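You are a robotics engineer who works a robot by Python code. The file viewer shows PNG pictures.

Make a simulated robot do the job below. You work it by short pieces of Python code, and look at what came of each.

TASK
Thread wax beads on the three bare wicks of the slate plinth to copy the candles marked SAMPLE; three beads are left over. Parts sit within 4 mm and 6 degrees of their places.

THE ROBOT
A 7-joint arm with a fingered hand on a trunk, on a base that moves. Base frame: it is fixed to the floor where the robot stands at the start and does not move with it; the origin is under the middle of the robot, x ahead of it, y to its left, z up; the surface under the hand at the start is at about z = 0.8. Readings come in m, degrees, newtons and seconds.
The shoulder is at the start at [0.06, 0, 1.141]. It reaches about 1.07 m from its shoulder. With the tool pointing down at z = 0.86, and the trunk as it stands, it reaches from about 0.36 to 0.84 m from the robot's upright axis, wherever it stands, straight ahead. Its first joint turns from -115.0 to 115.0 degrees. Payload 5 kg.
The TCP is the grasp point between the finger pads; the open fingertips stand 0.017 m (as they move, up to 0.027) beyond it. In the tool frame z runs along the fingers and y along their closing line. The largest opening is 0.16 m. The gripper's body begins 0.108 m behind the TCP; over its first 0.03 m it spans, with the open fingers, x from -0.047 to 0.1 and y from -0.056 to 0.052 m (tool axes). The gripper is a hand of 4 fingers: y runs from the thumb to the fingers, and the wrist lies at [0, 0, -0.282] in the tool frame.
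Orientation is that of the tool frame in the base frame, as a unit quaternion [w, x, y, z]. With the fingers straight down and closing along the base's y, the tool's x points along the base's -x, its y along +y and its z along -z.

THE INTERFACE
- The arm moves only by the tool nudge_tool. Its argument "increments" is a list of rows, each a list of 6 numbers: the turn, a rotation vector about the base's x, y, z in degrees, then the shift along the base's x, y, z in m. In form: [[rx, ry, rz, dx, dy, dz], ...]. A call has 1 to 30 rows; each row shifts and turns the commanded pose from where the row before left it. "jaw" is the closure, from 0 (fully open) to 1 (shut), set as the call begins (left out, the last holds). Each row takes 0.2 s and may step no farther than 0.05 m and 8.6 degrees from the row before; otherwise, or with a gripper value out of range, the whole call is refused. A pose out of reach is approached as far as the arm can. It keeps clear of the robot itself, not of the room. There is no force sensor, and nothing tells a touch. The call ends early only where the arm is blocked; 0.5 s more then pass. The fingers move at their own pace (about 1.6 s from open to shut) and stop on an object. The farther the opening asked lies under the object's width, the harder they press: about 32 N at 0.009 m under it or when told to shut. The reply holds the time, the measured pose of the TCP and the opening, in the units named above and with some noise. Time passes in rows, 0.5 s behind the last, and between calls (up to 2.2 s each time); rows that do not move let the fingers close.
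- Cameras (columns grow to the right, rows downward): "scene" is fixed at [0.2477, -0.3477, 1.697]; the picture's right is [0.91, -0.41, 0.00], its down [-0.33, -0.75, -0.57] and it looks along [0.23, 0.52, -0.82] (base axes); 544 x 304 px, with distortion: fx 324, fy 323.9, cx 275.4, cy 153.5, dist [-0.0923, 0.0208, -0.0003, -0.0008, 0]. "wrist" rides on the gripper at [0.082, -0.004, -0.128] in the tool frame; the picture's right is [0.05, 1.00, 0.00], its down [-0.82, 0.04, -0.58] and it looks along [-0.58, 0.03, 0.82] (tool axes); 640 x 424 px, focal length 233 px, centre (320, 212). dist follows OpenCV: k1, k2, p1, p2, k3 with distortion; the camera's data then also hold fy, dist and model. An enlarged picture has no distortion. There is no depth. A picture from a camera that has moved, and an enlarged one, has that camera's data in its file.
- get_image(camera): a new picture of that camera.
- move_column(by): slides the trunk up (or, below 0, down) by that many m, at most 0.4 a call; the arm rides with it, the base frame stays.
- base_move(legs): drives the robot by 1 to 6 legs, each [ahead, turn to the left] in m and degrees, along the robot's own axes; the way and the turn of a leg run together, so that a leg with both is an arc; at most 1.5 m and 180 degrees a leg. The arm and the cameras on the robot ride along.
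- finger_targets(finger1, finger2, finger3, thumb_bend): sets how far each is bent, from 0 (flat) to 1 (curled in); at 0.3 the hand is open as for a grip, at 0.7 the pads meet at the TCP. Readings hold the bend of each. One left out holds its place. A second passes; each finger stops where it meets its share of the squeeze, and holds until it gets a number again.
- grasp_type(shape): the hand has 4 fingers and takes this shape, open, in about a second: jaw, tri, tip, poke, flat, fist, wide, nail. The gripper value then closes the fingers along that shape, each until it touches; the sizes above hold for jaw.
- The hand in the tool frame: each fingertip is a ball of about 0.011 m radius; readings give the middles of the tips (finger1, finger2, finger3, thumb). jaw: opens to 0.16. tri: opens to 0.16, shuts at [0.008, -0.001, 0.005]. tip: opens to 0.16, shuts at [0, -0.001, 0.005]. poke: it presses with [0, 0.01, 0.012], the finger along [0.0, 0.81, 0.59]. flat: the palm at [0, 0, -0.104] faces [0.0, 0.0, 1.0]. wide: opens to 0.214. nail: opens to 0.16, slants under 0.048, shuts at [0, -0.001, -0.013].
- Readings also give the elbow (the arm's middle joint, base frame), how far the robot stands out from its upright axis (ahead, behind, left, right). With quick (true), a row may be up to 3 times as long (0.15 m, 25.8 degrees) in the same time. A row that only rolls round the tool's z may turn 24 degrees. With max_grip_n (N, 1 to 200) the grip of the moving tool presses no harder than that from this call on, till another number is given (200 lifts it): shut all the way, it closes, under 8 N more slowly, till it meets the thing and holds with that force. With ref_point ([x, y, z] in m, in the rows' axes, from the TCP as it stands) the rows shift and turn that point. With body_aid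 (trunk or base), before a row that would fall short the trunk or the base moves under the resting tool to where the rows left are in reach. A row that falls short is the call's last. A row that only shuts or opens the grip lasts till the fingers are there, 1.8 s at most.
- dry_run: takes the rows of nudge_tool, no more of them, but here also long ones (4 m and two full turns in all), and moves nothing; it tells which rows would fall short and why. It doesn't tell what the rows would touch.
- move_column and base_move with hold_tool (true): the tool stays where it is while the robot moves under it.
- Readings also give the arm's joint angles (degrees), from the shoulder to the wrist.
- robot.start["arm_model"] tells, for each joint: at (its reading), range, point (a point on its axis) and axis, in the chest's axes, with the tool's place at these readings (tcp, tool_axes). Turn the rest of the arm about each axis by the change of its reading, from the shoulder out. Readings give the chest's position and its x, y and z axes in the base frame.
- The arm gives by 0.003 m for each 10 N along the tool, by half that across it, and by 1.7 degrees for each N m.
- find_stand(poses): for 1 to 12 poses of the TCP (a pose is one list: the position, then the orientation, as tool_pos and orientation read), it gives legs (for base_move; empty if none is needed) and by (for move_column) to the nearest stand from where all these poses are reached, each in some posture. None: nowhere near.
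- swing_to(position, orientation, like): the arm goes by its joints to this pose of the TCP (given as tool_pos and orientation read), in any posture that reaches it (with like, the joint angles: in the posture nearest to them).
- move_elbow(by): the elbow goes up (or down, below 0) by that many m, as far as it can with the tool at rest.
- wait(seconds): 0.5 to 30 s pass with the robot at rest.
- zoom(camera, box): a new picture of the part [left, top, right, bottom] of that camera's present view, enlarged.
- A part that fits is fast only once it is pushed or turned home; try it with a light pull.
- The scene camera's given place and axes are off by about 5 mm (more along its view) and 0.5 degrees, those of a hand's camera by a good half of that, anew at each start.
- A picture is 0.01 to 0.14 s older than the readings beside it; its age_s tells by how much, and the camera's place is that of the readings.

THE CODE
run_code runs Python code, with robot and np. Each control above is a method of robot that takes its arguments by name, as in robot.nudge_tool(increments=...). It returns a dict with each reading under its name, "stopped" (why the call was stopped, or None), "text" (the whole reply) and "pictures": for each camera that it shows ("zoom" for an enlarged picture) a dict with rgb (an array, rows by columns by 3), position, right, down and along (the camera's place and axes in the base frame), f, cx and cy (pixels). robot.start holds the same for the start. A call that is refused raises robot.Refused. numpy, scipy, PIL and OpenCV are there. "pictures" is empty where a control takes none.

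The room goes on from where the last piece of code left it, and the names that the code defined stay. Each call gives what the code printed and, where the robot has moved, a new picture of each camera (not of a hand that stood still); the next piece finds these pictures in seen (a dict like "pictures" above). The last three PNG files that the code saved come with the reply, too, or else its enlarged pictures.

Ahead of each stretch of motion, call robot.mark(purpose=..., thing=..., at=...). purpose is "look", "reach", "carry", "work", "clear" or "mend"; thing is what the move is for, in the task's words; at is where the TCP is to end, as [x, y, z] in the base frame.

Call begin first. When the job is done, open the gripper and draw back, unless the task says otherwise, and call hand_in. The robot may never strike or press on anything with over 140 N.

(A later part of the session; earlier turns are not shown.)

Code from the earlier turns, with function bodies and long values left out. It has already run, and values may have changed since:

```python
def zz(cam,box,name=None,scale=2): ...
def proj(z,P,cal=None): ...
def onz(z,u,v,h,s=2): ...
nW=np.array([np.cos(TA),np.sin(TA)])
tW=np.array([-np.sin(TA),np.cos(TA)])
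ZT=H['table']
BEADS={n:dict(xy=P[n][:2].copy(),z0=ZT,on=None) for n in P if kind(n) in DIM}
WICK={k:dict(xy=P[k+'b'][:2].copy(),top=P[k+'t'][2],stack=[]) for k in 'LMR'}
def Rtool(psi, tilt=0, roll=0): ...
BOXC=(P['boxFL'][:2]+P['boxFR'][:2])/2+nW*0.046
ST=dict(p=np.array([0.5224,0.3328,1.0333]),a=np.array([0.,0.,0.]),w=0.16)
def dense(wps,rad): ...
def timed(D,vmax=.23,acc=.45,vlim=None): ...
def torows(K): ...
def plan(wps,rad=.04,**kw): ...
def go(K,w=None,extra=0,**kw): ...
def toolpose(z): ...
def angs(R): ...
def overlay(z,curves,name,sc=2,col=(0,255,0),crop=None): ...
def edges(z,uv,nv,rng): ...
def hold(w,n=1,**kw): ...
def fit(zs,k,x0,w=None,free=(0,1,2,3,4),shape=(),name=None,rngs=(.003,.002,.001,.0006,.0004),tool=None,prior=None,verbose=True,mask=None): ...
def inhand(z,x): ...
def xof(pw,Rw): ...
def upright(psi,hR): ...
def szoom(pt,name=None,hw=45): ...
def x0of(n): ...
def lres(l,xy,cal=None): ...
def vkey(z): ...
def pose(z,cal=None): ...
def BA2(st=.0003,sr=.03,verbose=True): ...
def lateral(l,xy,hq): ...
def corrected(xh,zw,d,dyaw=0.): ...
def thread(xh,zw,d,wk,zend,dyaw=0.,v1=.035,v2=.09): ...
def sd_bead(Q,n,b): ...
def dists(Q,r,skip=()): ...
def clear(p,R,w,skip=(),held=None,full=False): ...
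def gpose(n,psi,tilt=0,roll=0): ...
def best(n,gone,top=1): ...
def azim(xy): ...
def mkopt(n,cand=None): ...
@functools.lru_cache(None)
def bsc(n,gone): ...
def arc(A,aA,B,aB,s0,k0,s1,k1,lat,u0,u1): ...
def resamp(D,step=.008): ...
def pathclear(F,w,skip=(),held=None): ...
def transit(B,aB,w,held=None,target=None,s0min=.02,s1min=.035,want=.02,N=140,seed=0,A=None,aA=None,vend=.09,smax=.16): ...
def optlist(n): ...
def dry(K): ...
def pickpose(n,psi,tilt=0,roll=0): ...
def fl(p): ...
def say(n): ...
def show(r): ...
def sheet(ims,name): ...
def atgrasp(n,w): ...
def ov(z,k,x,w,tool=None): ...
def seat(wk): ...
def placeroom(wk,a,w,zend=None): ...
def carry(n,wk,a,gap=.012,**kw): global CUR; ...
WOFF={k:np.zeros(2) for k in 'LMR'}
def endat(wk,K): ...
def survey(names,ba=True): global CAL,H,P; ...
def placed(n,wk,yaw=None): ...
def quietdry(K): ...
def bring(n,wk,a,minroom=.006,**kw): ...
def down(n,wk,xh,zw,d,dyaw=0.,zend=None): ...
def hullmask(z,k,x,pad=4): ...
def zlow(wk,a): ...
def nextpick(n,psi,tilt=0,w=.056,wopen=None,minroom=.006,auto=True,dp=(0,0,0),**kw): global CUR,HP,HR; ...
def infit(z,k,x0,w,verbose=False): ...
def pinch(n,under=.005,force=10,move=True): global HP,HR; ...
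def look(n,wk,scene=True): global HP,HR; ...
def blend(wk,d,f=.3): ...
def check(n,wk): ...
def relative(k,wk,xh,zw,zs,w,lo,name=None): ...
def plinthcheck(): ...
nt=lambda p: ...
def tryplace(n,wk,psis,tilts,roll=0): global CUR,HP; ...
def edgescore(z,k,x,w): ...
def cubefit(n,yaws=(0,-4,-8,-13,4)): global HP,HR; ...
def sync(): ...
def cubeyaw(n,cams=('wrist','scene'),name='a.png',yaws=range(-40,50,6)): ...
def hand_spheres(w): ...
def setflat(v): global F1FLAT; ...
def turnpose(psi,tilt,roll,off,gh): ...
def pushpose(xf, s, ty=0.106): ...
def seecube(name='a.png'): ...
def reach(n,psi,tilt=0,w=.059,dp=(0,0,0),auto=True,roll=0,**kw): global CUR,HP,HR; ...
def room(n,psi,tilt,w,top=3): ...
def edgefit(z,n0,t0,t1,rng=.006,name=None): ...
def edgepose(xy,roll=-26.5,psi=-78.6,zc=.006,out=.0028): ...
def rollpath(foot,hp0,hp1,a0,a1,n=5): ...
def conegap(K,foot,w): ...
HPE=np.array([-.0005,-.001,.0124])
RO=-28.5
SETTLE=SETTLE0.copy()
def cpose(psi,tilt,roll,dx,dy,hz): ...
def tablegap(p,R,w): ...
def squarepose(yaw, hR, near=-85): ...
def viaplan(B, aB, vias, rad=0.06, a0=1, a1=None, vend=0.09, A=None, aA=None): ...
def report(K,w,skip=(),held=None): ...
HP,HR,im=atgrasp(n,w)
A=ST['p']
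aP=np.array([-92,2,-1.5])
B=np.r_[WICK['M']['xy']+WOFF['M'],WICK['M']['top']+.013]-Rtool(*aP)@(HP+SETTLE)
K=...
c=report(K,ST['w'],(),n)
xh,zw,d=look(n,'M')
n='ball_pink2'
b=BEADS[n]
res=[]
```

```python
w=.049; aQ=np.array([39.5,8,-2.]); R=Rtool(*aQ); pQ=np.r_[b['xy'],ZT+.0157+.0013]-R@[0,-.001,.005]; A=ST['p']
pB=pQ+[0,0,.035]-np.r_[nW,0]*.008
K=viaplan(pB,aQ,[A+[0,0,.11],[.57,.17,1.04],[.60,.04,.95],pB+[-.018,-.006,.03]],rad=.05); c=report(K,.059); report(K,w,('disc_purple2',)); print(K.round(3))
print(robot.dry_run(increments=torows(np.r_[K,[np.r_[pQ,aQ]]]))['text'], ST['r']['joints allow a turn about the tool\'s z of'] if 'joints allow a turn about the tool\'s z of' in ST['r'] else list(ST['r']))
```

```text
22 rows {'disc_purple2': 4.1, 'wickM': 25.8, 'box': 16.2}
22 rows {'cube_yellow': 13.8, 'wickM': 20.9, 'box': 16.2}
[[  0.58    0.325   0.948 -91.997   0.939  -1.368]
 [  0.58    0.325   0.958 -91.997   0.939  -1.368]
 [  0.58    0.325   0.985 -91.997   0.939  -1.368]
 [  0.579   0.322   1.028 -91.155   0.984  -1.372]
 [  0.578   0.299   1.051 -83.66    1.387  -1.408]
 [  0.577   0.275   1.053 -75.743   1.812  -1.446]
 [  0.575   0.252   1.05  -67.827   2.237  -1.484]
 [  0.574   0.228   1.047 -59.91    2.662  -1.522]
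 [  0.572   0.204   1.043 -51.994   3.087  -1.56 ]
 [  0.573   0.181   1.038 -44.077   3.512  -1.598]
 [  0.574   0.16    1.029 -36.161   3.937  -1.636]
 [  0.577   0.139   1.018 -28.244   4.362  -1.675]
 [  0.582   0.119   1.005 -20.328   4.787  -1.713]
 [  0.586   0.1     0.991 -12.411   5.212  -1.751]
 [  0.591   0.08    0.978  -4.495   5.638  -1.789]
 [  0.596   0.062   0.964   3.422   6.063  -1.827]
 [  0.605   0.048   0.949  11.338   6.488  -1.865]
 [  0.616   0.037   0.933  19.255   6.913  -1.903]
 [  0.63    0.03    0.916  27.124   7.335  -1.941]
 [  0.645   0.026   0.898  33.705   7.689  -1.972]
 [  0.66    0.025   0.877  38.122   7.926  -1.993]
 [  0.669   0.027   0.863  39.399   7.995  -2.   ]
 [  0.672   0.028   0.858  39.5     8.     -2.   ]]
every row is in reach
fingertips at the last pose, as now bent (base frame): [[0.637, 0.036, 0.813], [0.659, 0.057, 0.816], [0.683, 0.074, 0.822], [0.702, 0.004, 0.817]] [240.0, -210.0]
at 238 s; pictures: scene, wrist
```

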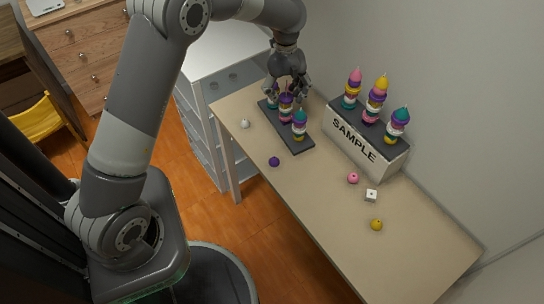

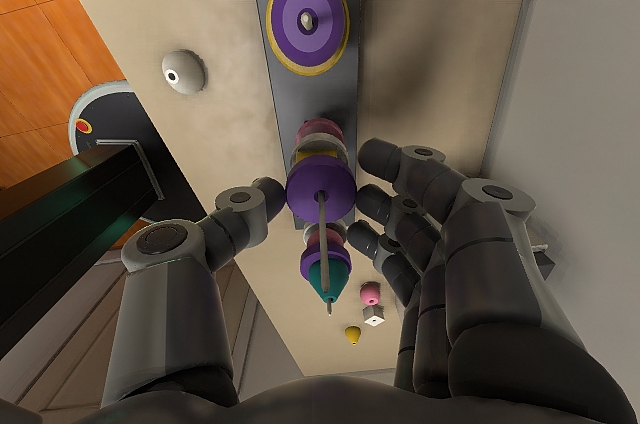

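```python
robot.mark(purpose='clear',thing=say('disc_purple2'),at=fl(ST['p'])); hold(.059)
robot.mark(purpose='reach',thing=say(n),at=fl(pQ)); go(K); CUR=n
z=zz('wrist',[240,90,420,210]); tp,tR=toolpose(z); print('camera-cmd',(tp-ST['p'])*1e3)
xd,_=fit(z,'ball',x0of(n),w=.059,free=(0,1)); xd,_=fit(z,'ball',xd,w=.059,free=(0,1,2)); fc=xd[:3]-tp+ST['p']; print('foot in cmd',fc,'map',b['xy'])
sheet([ov(z,'ball',xd,.059),szoom(np.array([.70,.0,.87]),hw=50)['rgb']],'a.png')
```

```text
t 238.7 None tool [0.5796, 0.3247, 0.9474] w 0.058 tips [[0.0392, 0.0064], [0.0395, 0.0072], [0.0385, 0.0067], [-0.0423, 0.004]] J [-32.9, 37.5, -0.2, 87.8, -19.1, 63.5, 18.8]
cmd [0.6722 0.0277 0.8583] [39.5  8.  -2. ] 22 rows
t 243.5 None tool [0.6728, 0.0291, 0.8554] w 0.0585 tips [[0.0392, 0.0064], [0.0395, 0.0072], [0.0398, 0.0059], [-0.0423, 0.004]] J [15.1, 44.7, 20.0, 94.4, -23.0, 44.6, -133.8]
camera-cmd [ 0.2103  2.8478 -1.6272]
ball foot [0.6803 0.031  0.8013] tilt rx,ry [0. 0.] yaw 0.0 med px 0.39 n 210 []
ball foot [0.6796 0.0305 0.8024] tilt rx,ry [0. 0.] yaw 0.0 med px 0.12 n 210 []
foot in cmd [0.6794 0.0276 0.804 ] map [0.6811 0.0291]
at 244 s; pictures: scene, wrist, a.png
```

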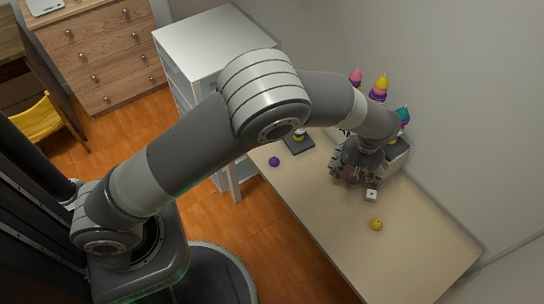

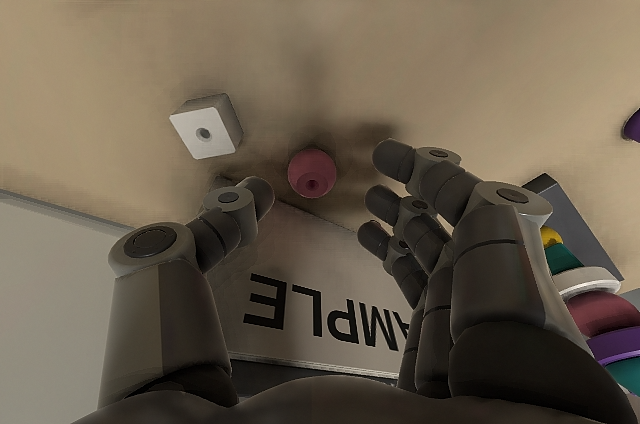

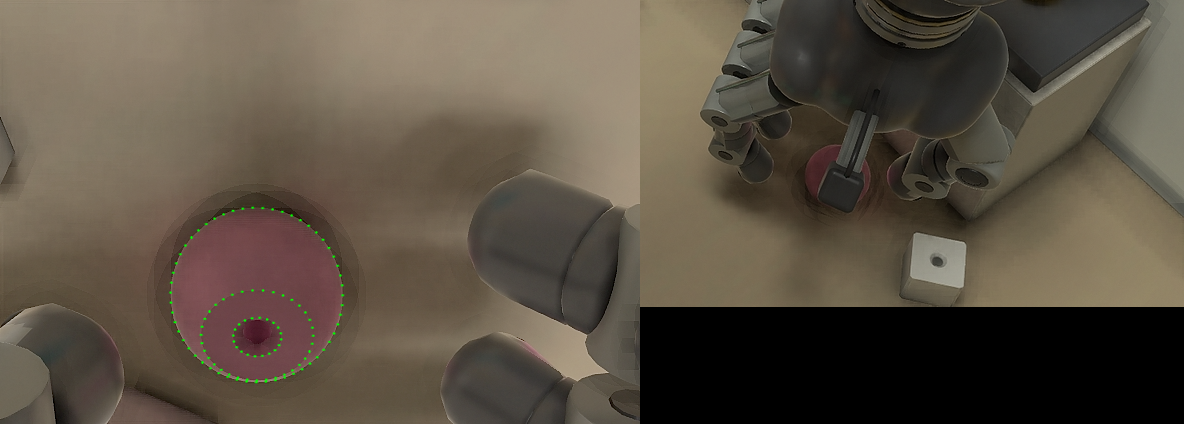

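```python
zf=seen['wrist']; off=tp-ST['p']
print('box foot line',[nt(onz(zf,u,v,ZT,1)) for u,v in((218,176),(300,209),(352,231))],'model front n',BOXC@nW-.046,'ball n',nt(xd[:3]))
zc=zz('wrist',[150,80,270,160]); xw,_=fit(zc,'cube',x0of('cube_white'),w=.059,free=(0,1,5)); print('cube - ball',xw[:2]-xd[:2],'map',BEADS['cube_white']['xy']-b['xy'])
p1=np.r_[fc[:2],.8035+.0157]-R@[0,-.001,.005]; sh=np.r_[b['xy']-fc[:2],-.0022]
K=plan([(p1+[0,0,.018],aQ),(p1,aQ)],rad=.008,vmax=.07,acc=.3); Ks=K.copy(); Ks[:,:3]+=sh; c=report(Ks,w,(n,)); report(Ks,w)
```

```text
box foot line [array([ 0.7248, -0.1671,  0.8013]), array([ 0.7237, -0.0877,  0.8013]), array([ 0.7243, -0.023 ,  0.8013])] model front n 0.7248724867750608 ball n [ 0.6723 -0.1045  0.8024]
cube foot [ 0.6983 -0.0446  0.8013] tilt rx,ry [0. 0.] yaw -37.3 med px 1.33 n 160 []
cube - ball [ 0.0187 -0.0751] map [ 0.0181 -0.0752]
4 rows {'box': 8.4, 'cube_white': 7.7}
4 rows {'box': 11.3, 'ball_pink2': 4.5}
at 244 s; pictures: 524_zoom.png
```

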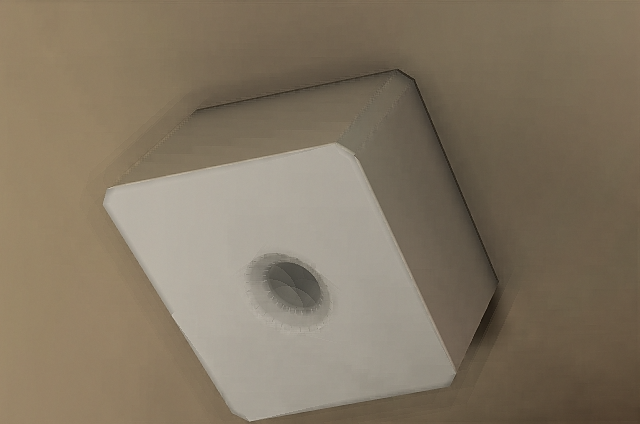

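```python
go(K,w=w); HP,HR,im=atgrasp(n,w); ims=[im]; c=HP+HR[:,2]*.015; print('ball centre in the tool',c*1e3)
if abs(c[0])<.0025 and abs(c[1])<.003 and abs(c[2]-.005)<.0025: ims.append(pinch(n))
sheet(ims,'a.png')
```

```text
cmd [0.6784 0.0278 0.8242] [39.5  8.  -2. ] 4 rows
t 244.8 None tool [0.6788, 0.0294, 0.8228] w 0.0468 tips [[0.0345, 0.0063], [0.0352, 0.0072], [0.0347, 0.0059], [-0.0352, 0.0044]] J [14.4, 48.6, 19.2, 93.0, -23.3, 41.5, -132.4]
bead in the open hand (mm) [ 0.79 -2.12 20.44] foot at (command frame) [0.6809 0.028  0.8038] map [0.6811 0.0291] yaw 0.0
ball centre in the tool [-1.3598 -1.5734  5.6064]
t 246.5 None tool [0.6789, 0.0295, 0.8231] w 0.0332 tips [[0.0253, 0.0052], [0.0298, 0.0068], [0.024, 0.005], [-0.0254, 0.0028]] J [14.4, 48.6, 19.2, 93.1, -23.3, 41.5, -132.4]
held at (mm) [ 0.99  1.44 20.11] lean about tool x,y [3.65 0.13] yaw -0.0
at 246 s; pictures: scene, wrist, a.png
```

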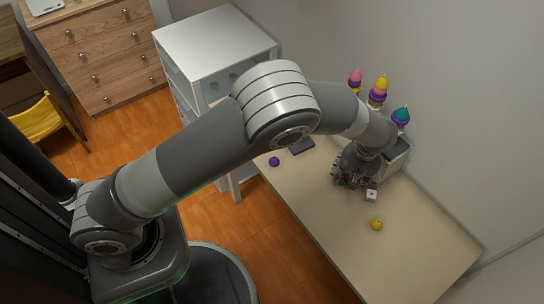

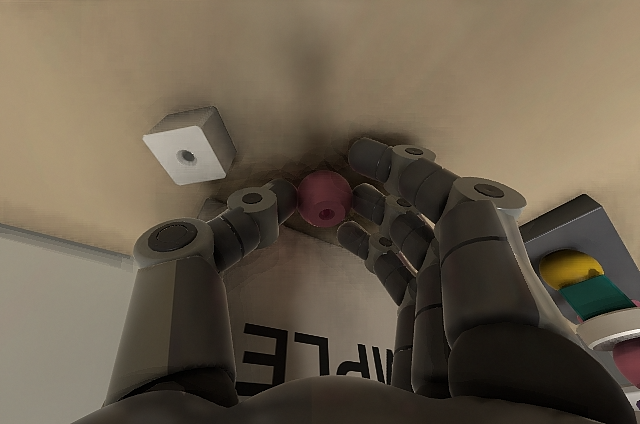

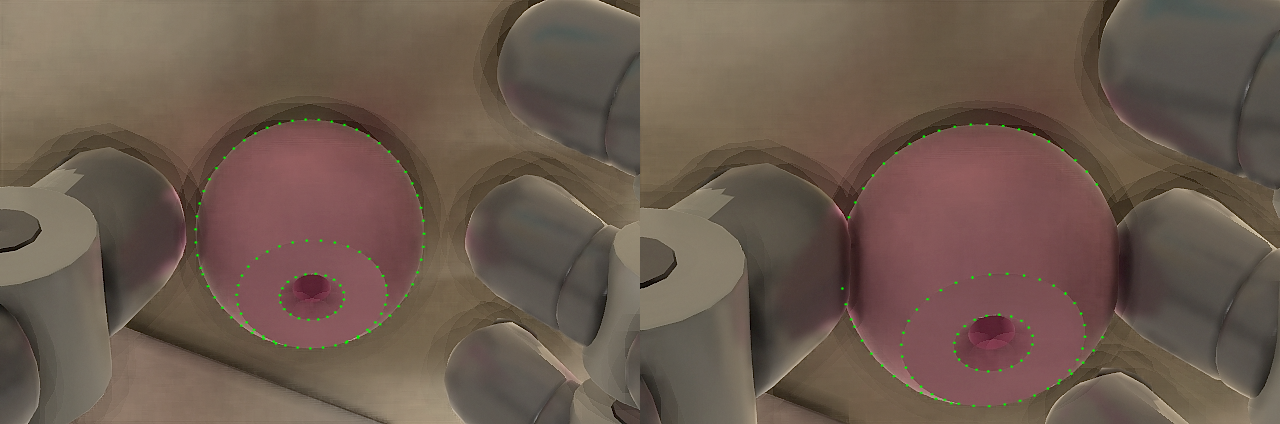

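```python
aP=np.array([-62,8,-3.]); print(placeroom('M',aP,.05)); B=np.r_[WICK['M']['xy']+WOFF['M'],WICK['M']['top']+.013]-Rtool(*aP)@(HP+SETTLE); A=ST['p']
K=viaplan(B,aP,[A+[0,0,.03],A+[-.022,-.004,.07],[.61,.06,.97],[.575,.19,1.062],B+[0,-.02,.02]],rad=.04,a0=2,a1=5,vend=.07); c=report(K,ST['w'],(),n); assert c>.006 and quietdry(K)
robot.mark(purpose='carry',thing=say(n),at=endat('M',K)); go(K); xh,zw,d=look(n,'M')
```

```text
(34, 'ball_purple')
18 rows {'cube_white': 7.1, 'box': 10.9, 'wickM': 14.1}
cmd [0.5781 0.3262 1.0486] [-62.   8.  -3.] 18 rows
t 250.6 None tool [0.5767, 0.3265, 1.0479] w 0.0318 tips [[0.0273, 0.0054], [0.0294, 0.0071], [0.0266, 0.0064], [-0.0292, 0.005]] J [-32.1, 30.4, 5.6, 84.5, -33.7, 75.7, -7.2]
ball foot [0.5809 0.3253 1.0259] tilt rx,ry [0.6  0.02] yaw -101.3 med px 0.15 n 180 []
 reading-cmd [ 0.4  0.3 -1.1] in hand [ 0.79  0.51 21.71] foot over tip 12.4
 wrist: wick-bead 0.54 mm along [0.8147 0.5799] (map 0.55) n 40 len 61 dia 3.6
 scene: wick-bead 0.12 mm along [-0.8938  0.4484] (map 0.36) n 39 dia 3.4 bead shift [-0.1  0.2]
 => [0.19 0.67] map: [0.05 0.89] lines 2
 wick in the command frame - map [-0.2  -0.53]
at 251 s; pictures: scene, wrist, a.png
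```

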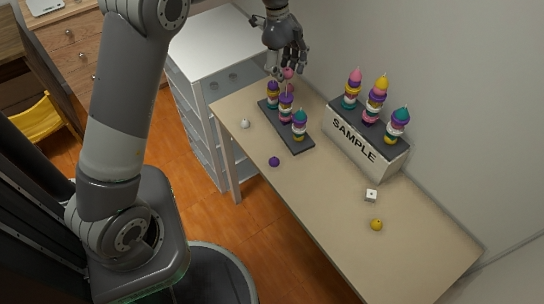

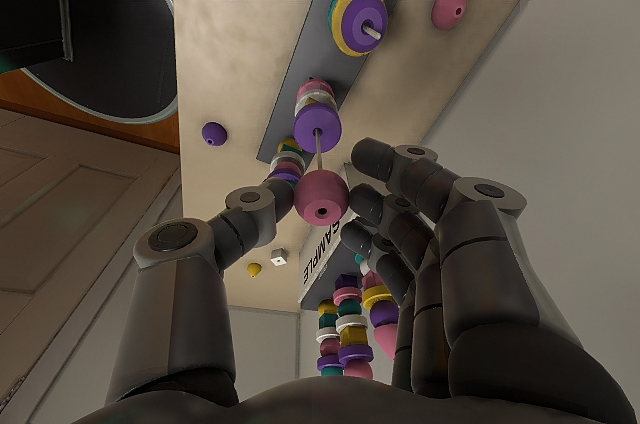

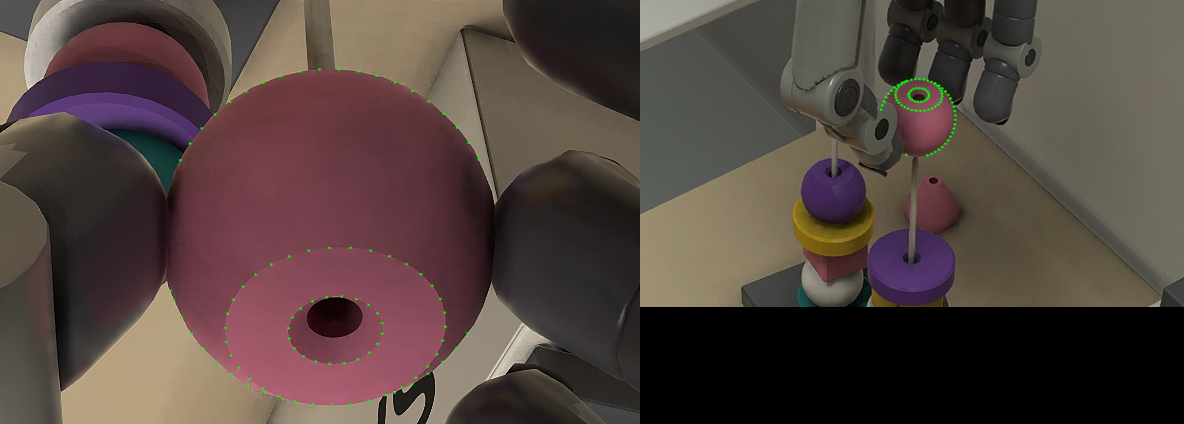

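```python
x=down(n,'M',xh,zw,blend('M',d,.2),zend=seat('M')+.003-(Rtool(*ST['a'])@HP)[2])
for psi in(-60,-70,-78.6,-90): print(psi,room('cone_yellow',psi,0,.048))
print(nt(np.r_[BEADS['cone_yellow']['xy'],0]))
```

```text
room 35.7 ball_purple
cmd [0.5782 0.327  0.9653] [-61.9615   8.5356  -2.732 ] 9 rows
t 252.8 None tool [0.5784, 0.3287, 0.9639] w 0.0318 tips [[0.0273, 0.0054], [0.0294, 0.0071], [0.0266, 0.0064], [-0.0292, 0.005]] J [-32.7, 35.9, 5.3, 88.6, -32.4, 64.6, -0.5]
moved in the pinch (mm) [ 0.1  -0.01 -0.02] lean [ 0.2 -0.1] yaw -101.3 foot over seat 3.0
-60 [(1.8, 'cube_white'), (44.0, 'box'), (80.5, 'ball_pink2')]
-70 [(9.7, 'cube_white'), (46.5, 'box'), (89.2, 'ball_pink2')]
-78.6 [(16.4, 'cube_white'), (53.8, 'box'), (95.7, 'sample2')]
-90 [(24.6, 'cube_white'), (65.3, 'box'), (96.9, 'sample2')]
[ 0.6275 -0.2615  0.    ]
at 253 s; pictures: scene, wrist, a.png
```

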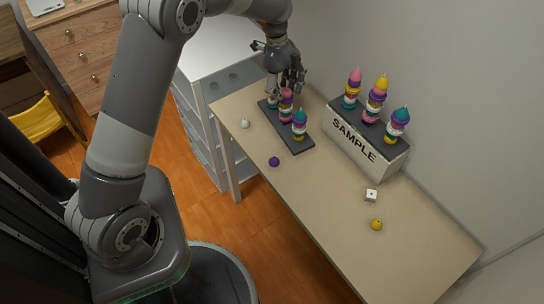

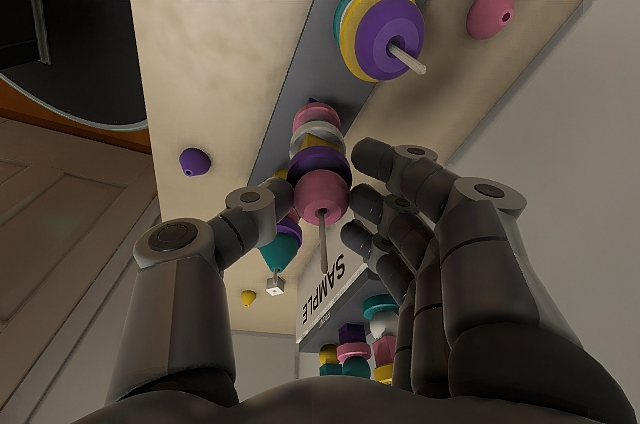

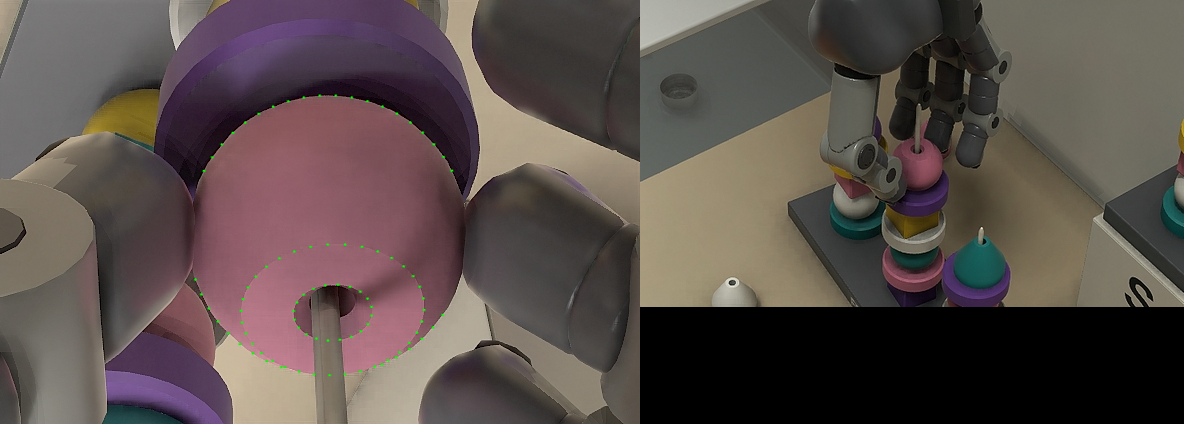

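```python
placed(n,'M'); n='cone_yellow'; b=BEADS[n]; PE=-78.6
print([(j['at'],j['range']) for j in robot.start['arm_model']['joints']] if 'joints' in robot.start['arm_model'] else robot.start['arm_model'])
pC,aC=pickpose(n,PE); tC=b['xy']@tW
fE=np.r_[nW*.4665+tW*tC,ZT+.0012]; Kr=rollpath(fE,np.array([0,-.001,.0195]),HPE,aC,np.array([PE,0,RO]))
Kall=np.r_[[np.r_[ST['p'],ST['a']]],[np.r_[ST['p']+[0,0,.08],ST['a']]],[np.r_[pC+[0,0,.1],aC]],[np.r_[pC,aC]],Kr,[Kr[-1]+[0,0,.04,0,0,0]],[np.r_[.53,.1,1.0,-72,0,RO]],[np.r_[.577,.325,1.04,-72,0,RO]]]
print(robot.dry_run(increments=torows(Kall))['text'])
zs=szoom(np.r_[fE[:2],ZT],'s.png',hw=60)
```

```text
{'at': [-23.24, 27.05, 16.53, 92.74, -28.54, 72.29, -67.94], 'range': [[-112.0, 112.0], [-18.0, 155.0], [-147.0, 147.0], [2.0, 147.0], [-164.0, 164.0], [-164.0, 164.0], [-172.0, 172.0]], 'point': [[0.0599, -0.0002, -0.0999], [0.0599, -0.0002, 0.0001], [0.1084, 0.0206, 0.1034], [0.2482, 0.0928, 0.3274], [0.3479, 0.1752, 0.3016], [0.5221, 0.3327, 0.1739], [0.5221, 0.3327, 0.1039]], 'axis': [[0.0, 0.0002, -1.0], [-0.3946, 0.9188, 0.0001], [0.4178, 0.1793, 0.8907], [-0.6112, 0.7808, 0.1295], [0.6515, 0.5892, -0.478], [-0.325, 0.8027, -0.5], [0.0002, 0.0003, -1.0]], 'slides': [False, False, False, False, False, False, False], 'tcp': [0.5221, 0.3328, -0.1079], 'tool_axes': [[-1.0, 0.0001, -0.0002], [0.0001, 1.0, 0.0003], [0.0002, 0.0003, -1.0]]}
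every row is in reach
fingertips at the last pose, as now bent (base frame): [[0.593, 0.363, 1.046], [0.604, 0.335, 1.046], [0.611, 0.306, 1.046], [0.555, 0.319, 1.021]]
at 253 s; pictures: scene, wrist, s.png
```

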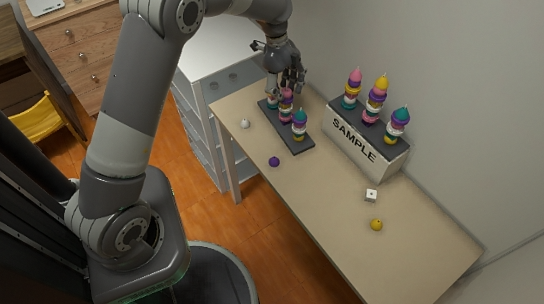

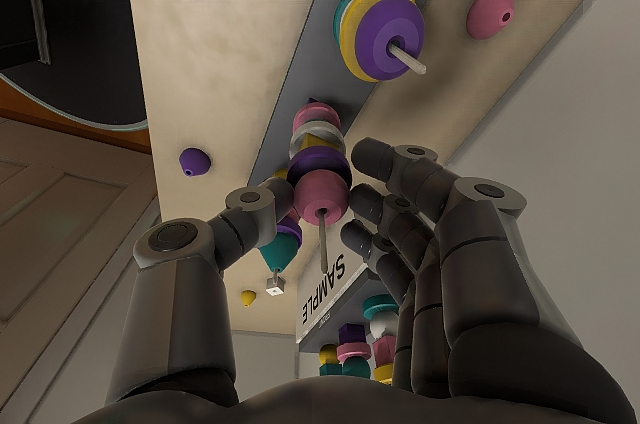

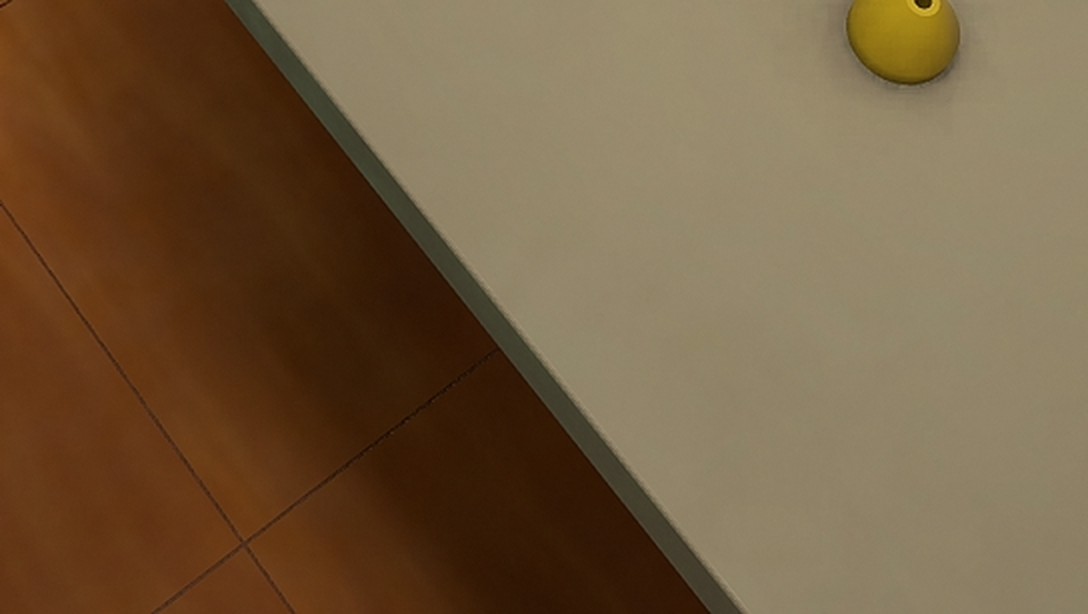

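```python
nextpick(n,PE,w=.049,dp=(-.0008,0,.0018),minroom=.003,auto=False)
```

```text
path [0.047 0.118 0.03  0.062 0.    0.264 1.   ] 17 rows, top 1.047 least room 3.6 mm to ball_pink2 at [  0.578   0.327   0.965 -61.961   8.536  -2.732]
room apart from the bead let go 11.5 disc_purple2
t 254.0 None tool [0.5783, 0.3287, 0.9643] w 0.0494 tips [[0.0346, 0.006], [0.0353, 0.0067], [0.0351, 0.0061], [-0.037, 0.0042]] J [-32.7, 35.8, 5.3, 88.6, -32.4, 64.6, -0.5]
cmd [ 0.6665 -0.1322  0.8236] [-78.6   0.    0. ] 17 rows
t 257.8 None tool [0.6658, -0.1314, 0.8221] w 0.0494 tips [[0.0346, 0.006], [0.0353, 0.0067], [0.0351, 0.0061], [-0.037, 0.0042]] J [11.9, 49.6, -0.2, 86.9, -13.5, 50.6, -36.6]
bead in the open hand (mm) [ 0.6   0.09 19.97] foot at (command frame) [ 0.6665 -0.1316  0.8036] map [ 0.6668 -0.1323] yaw 0.0
NOT PINCHED [0.0005 0.0001 0.005 ]
at 258 s; pictures: scene, wrist, a.png
```

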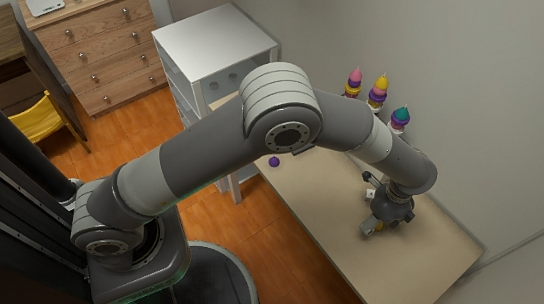

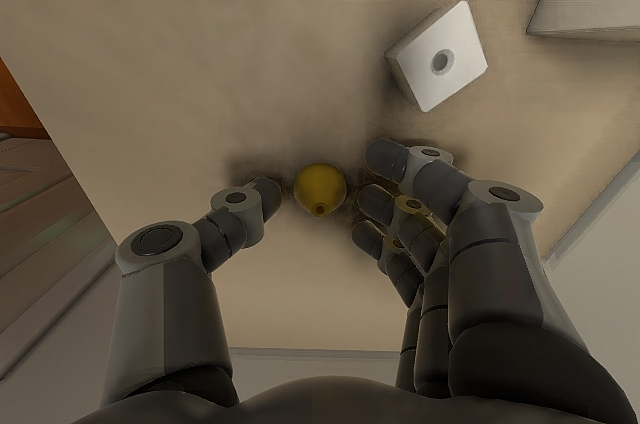

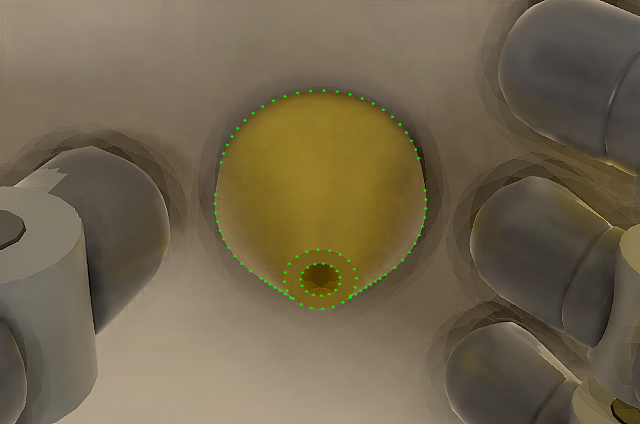

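```python
r=hold(.0275,max_grip_n=8)
z=zz('wrist',[255,145,385,231]); tp,tR=toolpose(z); hp=HP.copy(); hp[1]=-.0004
x=infit(z,'cone',xof(tp+tR@hp,tR@HR),ST['w'],True); HP,HR=inhand(z,x); print(HP*1e3,nt(x[:3]))
zA=zz('wrist',[0,80,200,250]); 
def frontedge(z,zt,n0,t0,t1,rng=.005):
    ts=np.linspace(t0,t1,40); Q=np.c_[np.outer(np.full(40,n0),nW)+np.outer(ts,tW),np.full(40,zt)]
    uv=proj(z,Q); dd=proj(z,Q+np.r_[tW,0]*1e-4)-uv; dd/=np.linalg.norm(dd,axis=1)[:,None]; nv=np.c_[dd[:,1],-dd[:,0]]
    ppm=np.linalg.norm(proj(z,Q+np.r_[nW,0]*1e-3)-uv,axis=1).mean()*1e3
    h,w_=z['rgb'].shape[:2]; ok=(uv[:,0]>12)&(uv[:,0]<w_-12)&(uv[:,1]>12)&(uv[:,1]<h-12)
    e,g=edges(z,uv[ok],nv[ok],rng*ppm); Pn=np.array([onz(z,u[0],u[1],zt,1) for u in e]); return np.c_[Pn[:,:2]@nW,Pn[:,:2]@tW,g],Pn
E,Pn=frontedge(zA,x[2]-.0007,.4545,-.34,-.20); print(E[::4].round(4))
sheet([ov(z,'cone',x,ST['w']),overlay(zA,[Pn],None)],'a.png')
```

```text
t 259.5 None tool [0.6648, -0.131, 0.8226] w 0.0281 tips [[0.0244, 0.0057], [0.0251, 0.0057], [0.0244, 0.0055], [-0.0248, 0.0045]] J [11.9, 49.5, -0.2, 87.0, -13.5, 50.5, -36.6]
cone foot [ 0.6642 -0.131   0.802 ] tilt rx,ry [-0.08  0.01] yaw -0.0 med px 0.13 n 153 []
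[ 0.3484  0.5636 20.5387] [ 0.6252 -0.2597  0.802 ]
[[ 0.4533 -0.3264 25.9701]
 [ 0.4532 -0.3121 29.5431]
 [ 0.4532 -0.2977 29.9833]
 [ 0.4532 -0.2833 33.3667]
 [ 0.4532 -0.2689 35.9365]
 [ 0.4532 -0.2546 30.7085]
 [ 0.4531 -0.2402 30.2395]
 [ 0.4531 -0.2258 42.5617]
 [ 0.4531 -0.2114 36.7713]]
at 259 s; pictures: scene, wrist, a.png
```

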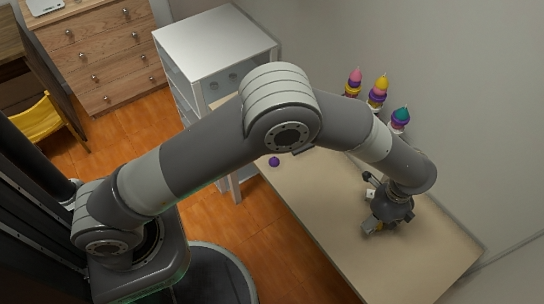

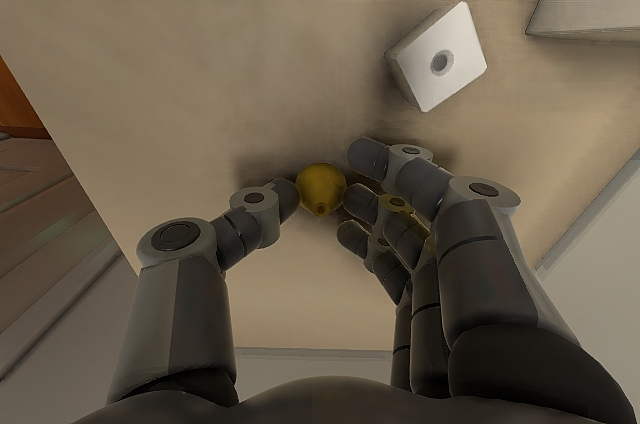

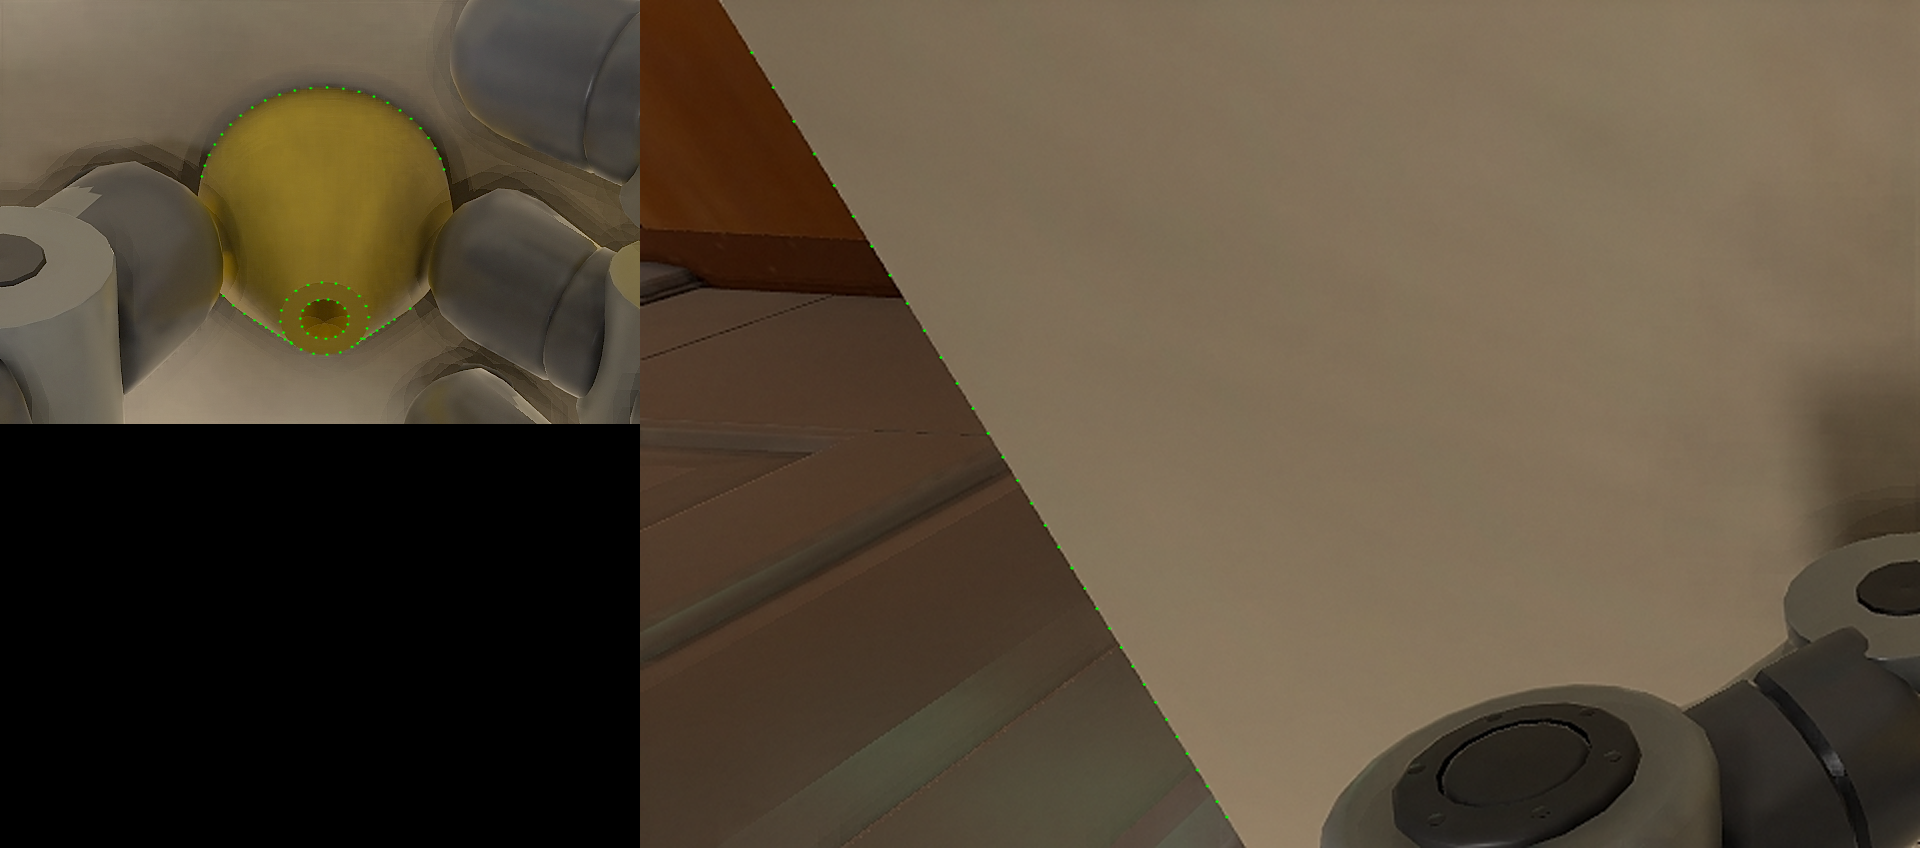

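```python
pS=ST['p']-np.r_[nW,0]*.1604-[0,0,.0018]
K=plan([(pS,ST['a'])],vmax=.10,acc=.22); report(K,ST['w'],(n,)); assert quietdry(K)
robot.mark(purpose='carry',thing=say(n),at=fl(pS)); r=go(K)
z=zz('wrist',[255,145,385,231]); tp,tR=toolpose(z)
x=infit(z,'cone',xof(tp+tR@HP,tR@HR),ST['w'],True); HP,HR=inhand(z,x); print(HP*1e3,nt(x[:3]))
tC=x[:2]@tW; E,Pn=frontedge(z,x[2]-.0005,.4535,tC+.015,tC+.035,.004); print('edge',np.median(E[:,0]),'cone inside by %.1f'%((x[:2]@nW-np.median(E[:,0]))*1e3))
sheet([ov(z,'cone',x,ST['w'])],'a.png')
```

```text
11 rows {'cube_white': 17.1}
cmd [ 0.5093 -0.1639  0.8218] [-78.6   0.    0. ] 11 rows
t 262.0 None tool [0.5099, -0.1623, 0.8227] w 0.0277 tips [[0.0244, 0.0057], [0.0251, 0.0057], [0.0235, 0.0059], [-0.0248, 0.0045]] J [19.4, 35.7, -0.6, 116.3, -7.8, 32.3, -39.9]
cone foot [ 0.5099 -0.1629  0.8018] tilt rx,ry [0.01 0.12] yaw 0.1 med px 0.1 n 153 []
[-0.2669  0.4221 19.6324] [ 0.4676 -0.2604  0.8018]
edge 0.4548810652866946 cone inside by 12.7
at 262 s; pictures: scene, wrist, a.png
```

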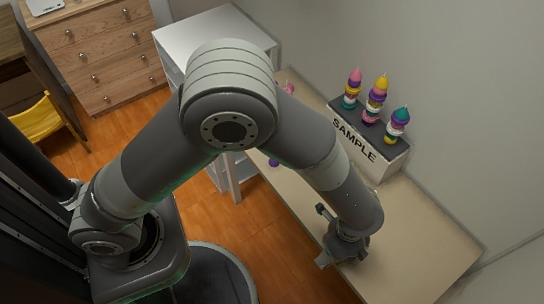

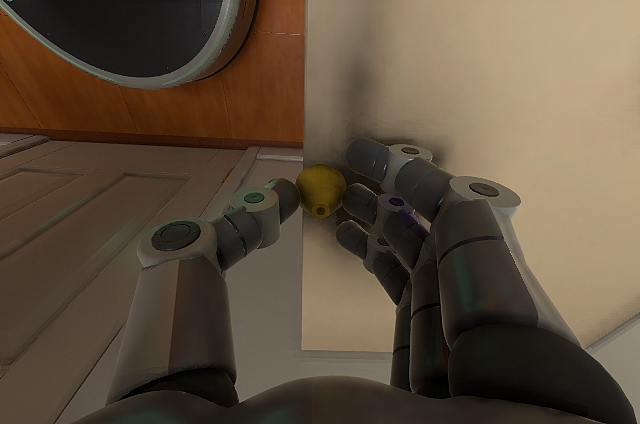

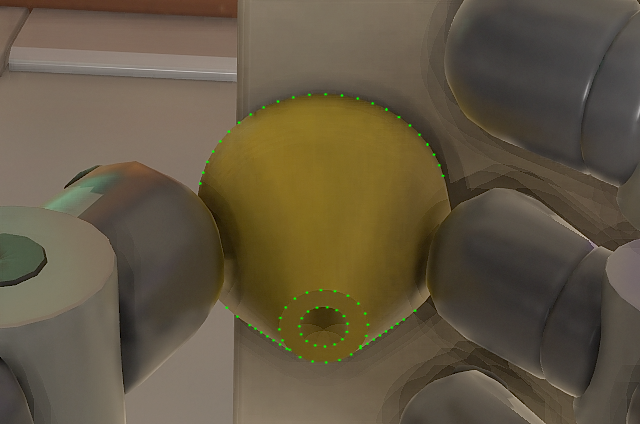

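```python
footc=ST['p']+Rtool(*ST['a'])@HP; HPE=np.array([0,-.0005,.0128])
K=rollpath(footc,HP,HPE,ST['a'],np.array([ST['a'][0],0,RO]),6); K[0,:3]=ST['p']; print(conegap(K,footc,.047).min(0)); assert quietdry(K)
robot.mark(purpose='reach',thing=say(n),at=fl(K[-1,:3])); xprev=x.copy(); r=go(K,w=.047,max_grip_n=10)
z=zz('wrist',[250,150,390,243]); tp,tR=toolpose(z)
x,_=fit(z,'cone',np.r_[xprev[:3],0,0,0],w=ST['w'],free=(0,1,2)); HP,HR=inhand(z,x); print(HP*1e3,nt(x[:3]),angs(tR))
sheet([ov(z,'cone',x,ST['w']),szoom(x[:3]+[0,0,.01],hw=40)['rgb']],'a.png')
```

```text
[3.6713 6.8353]
cmd [ 0.5042 -0.1652  0.8137] [-78.6   0.  -28.5] 6 rows
t 263.7 None tool [0.5036, -0.1628, 0.8116] w 0.0479 tips [[0.0337, 0.0064], [0.035, 0.0076], [0.0337, 0.0069], [-0.0356, 0.0045]] J [64.3, 40.8, 35.0, 134.6, 3.6, -10.0, -50.0]
cone foot [ 0.5077 -0.1627  0.8024] tilt rx,ry [0. 0.] yaw 0.0 med px 0.17 n 173 []
[-1.3244 -1.1409 11.3254] [ 0.4655 -0.2598  0.8024] [-78.694    0.0386 -28.531 ]
at 264 s; pictures: scene, wrist, a.png
```

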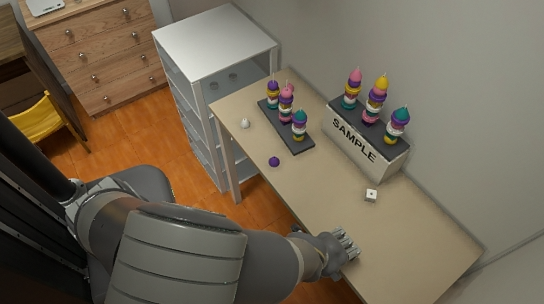

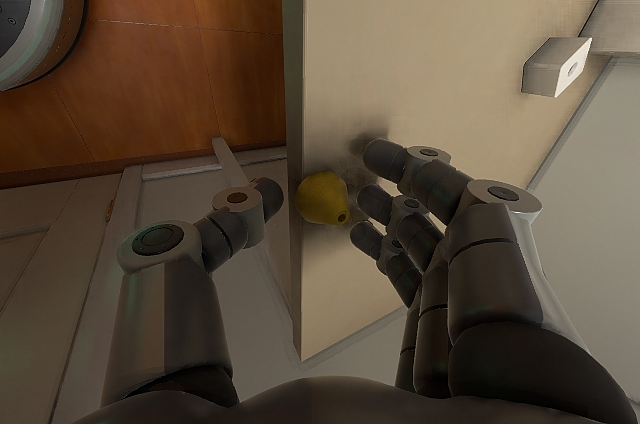

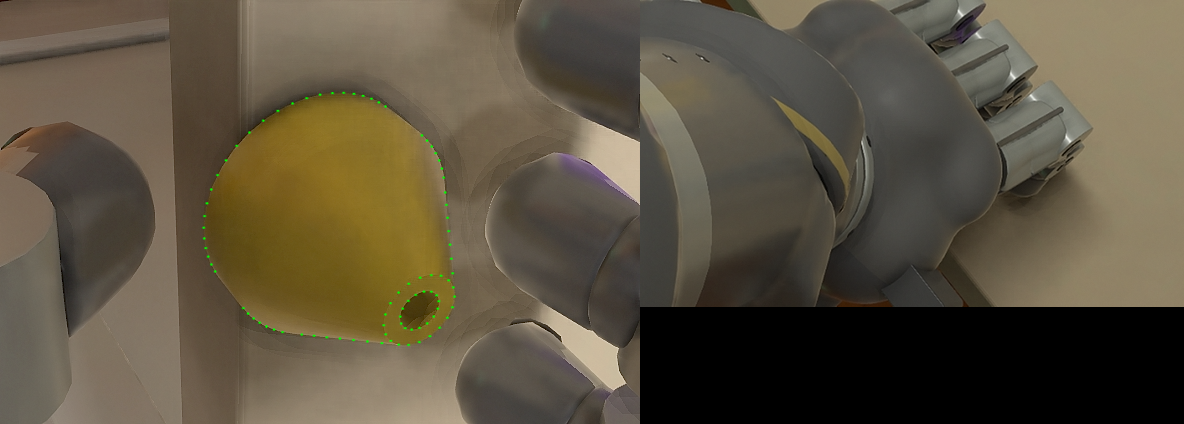

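```python
HR0=HR.copy(); r=hold(.0305,max_grip_n=10)
z=zz('wrist',[255,155,385,241]); tp,tR=toolpose(z); hp=HP.copy(); hp[1]+=.001
x=infit(z,'cone',xof(tp+tR@hp,tR@HR),ST['w'],True); HP,HR=inhand(z,x); print(HP*1e3,nt(x[:3]),angs(tR),r['fingertips'])
sheet([ov(z,'cone',x,ST['w'])],'a.png')
print(upright(-75,HR),upright(-75,HR0))
```

```text
t 265.2 None tool [0.5042, -0.1631, 0.8116] w 0.0314 tips [[0.0224, 0.0048], [0.0279, 0.0068], [0.0232, 0.0055], [-0.0265, 0.0031]] J [64.5, 41.0, 35.1, 134.5, 3.5, -9.9, -50.0]
cone foot [ 0.5082 -0.1632  0.8024] tilt rx,ry [-1.23  4.49] yaw -0.1 med px 0.18 n 154 []
[-0.4525 -0.6519  9.6602] [ 0.4659 -0.2605  0.8024] [-78.7865   0.0938 -28.5798] [[0.0313, 0.0224, 0.0048], [0.0008, 0.0279, 0.0068], [-0.0306, 0.0232, 0.0055], [0.0002, -0.0265, 0.0031]]
[-75.      -0.2383 -33.2189] [-75.       0.0386 -28.531 ]
at 265 s; pictures: scene, wrist, a.png
```

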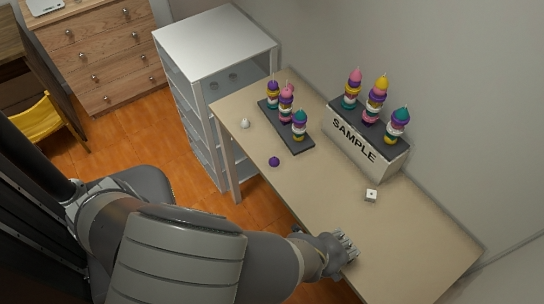

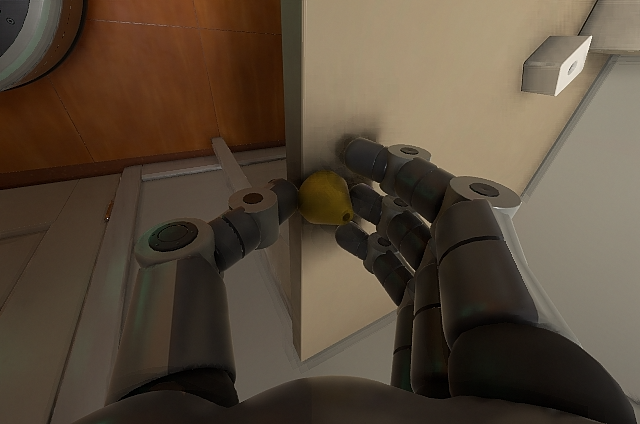

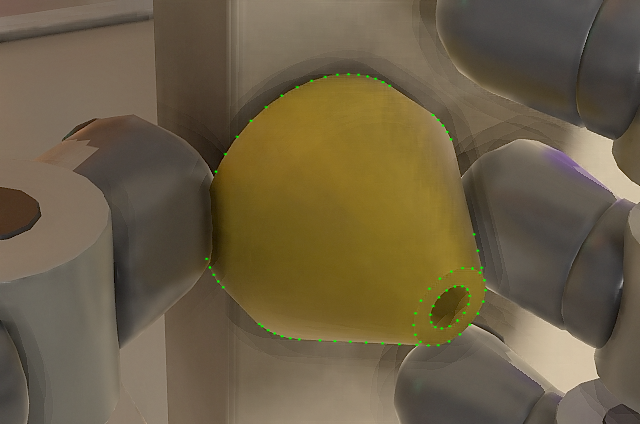

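```python
hpx=np.array([-.0005,-.002,.011]); aP=np.array([-75,-.2,-29.5]); print(placeroom('M',aP,.05,.99))
B=np.r_[WICK['M']['xy']+[-.001,-.0018],WICK['M']['top']+.013]-Rtool(*aP)@hpx; A=ST['p']
Pn=[A+[0,0,.04],[.565,-.07,.92],[.565,.17,1.055],B+[-.002,-.022,.018]]
s=np.array([A]+Pn+[B]); D=dense([(p,a) for p,a in zip(s,[ST['a'],ST['a'],ST['a']*.7+aP*.3,ST['a']*.2+aP*.8,aP,aP])],.05)
K=timed(D,vmax=.21,acc=.35,vlim=lambda x:min(.07+max(np.linalg.norm(x[:3]-B)-.015,0)*3,.045+max(np.linalg.norm(x[:3]-A)-.008,0)*3))
c=report(K,ST['w'],(),n); print(K[:7].round(4)); assert c>.008 and quietdry(K)
robot.mark(purpose='carry',thing=say(n),at=endat('M',K)); go(K); HP=hpx.copy(); HR=Rtool(*aP).T; xh,zw,d=look(n,'M')
```

```text
(52, 'wickL')
19 rows {'wickM': 13.3}
[[  0.5042  -0.1652   0.8137 -78.6      0.     -28.5   ]
 [  0.5043  -0.1649   0.8202 -78.5971  -0.0002 -28.5008]
 [  0.5054  -0.1633   0.8313 -78.5782  -0.0012 -28.5061]
 [  0.5098  -0.1563   0.8496 -78.4995  -0.0056 -28.5279]
 [  0.5225  -0.1365   0.8731 -78.2748  -0.0181 -28.5903]
 [  0.5418  -0.1063   0.8947 -77.932   -0.0371 -28.6855]
 [  0.5574  -0.074    0.9162 -77.5956  -0.0558 -28.779 ]]
cmd [0.5763 0.3239 1.0381] [-75.   -0.2 -29.5] 19 rows
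t 269.3 None tool [0.5773, 0.3253, 1.0368] w 0.0305 tips [[0.0248, 0.006], [0.0253, 0.0071], [0.0268, 0.0058], [-0.0288, 0.0045]] J [-23.4, 17.3, 15.7, 112.2, -42.9, 32.1, 42.1]
cone foot [0.5791 0.3252 1.0262] tilt rx,ry [-0.54  0.84] yaw -0.2 med px 0.14 n 147 []
 reading-cmd [-0.6  1.1 -1.1] in hand [-0.69 -2.41 11.07] foot over tip 12.7
 wrist: wick-bead 0.31 mm along [0.5591 0.8291] (map 1.86) n 40 len 25 dia 3.5
 scene: wick-bead -0.02 mm along [-0.8938  0.4484] (map -1.24) n 40 dia 3.5 bead shift [2.  0.9]
 => [0.19 0.28] map: [1.88 0.97] lines 2
 wick in the command frame - map [-1.07 -1.78]
at 269 s; pictures: scene, wrist, a.png
```

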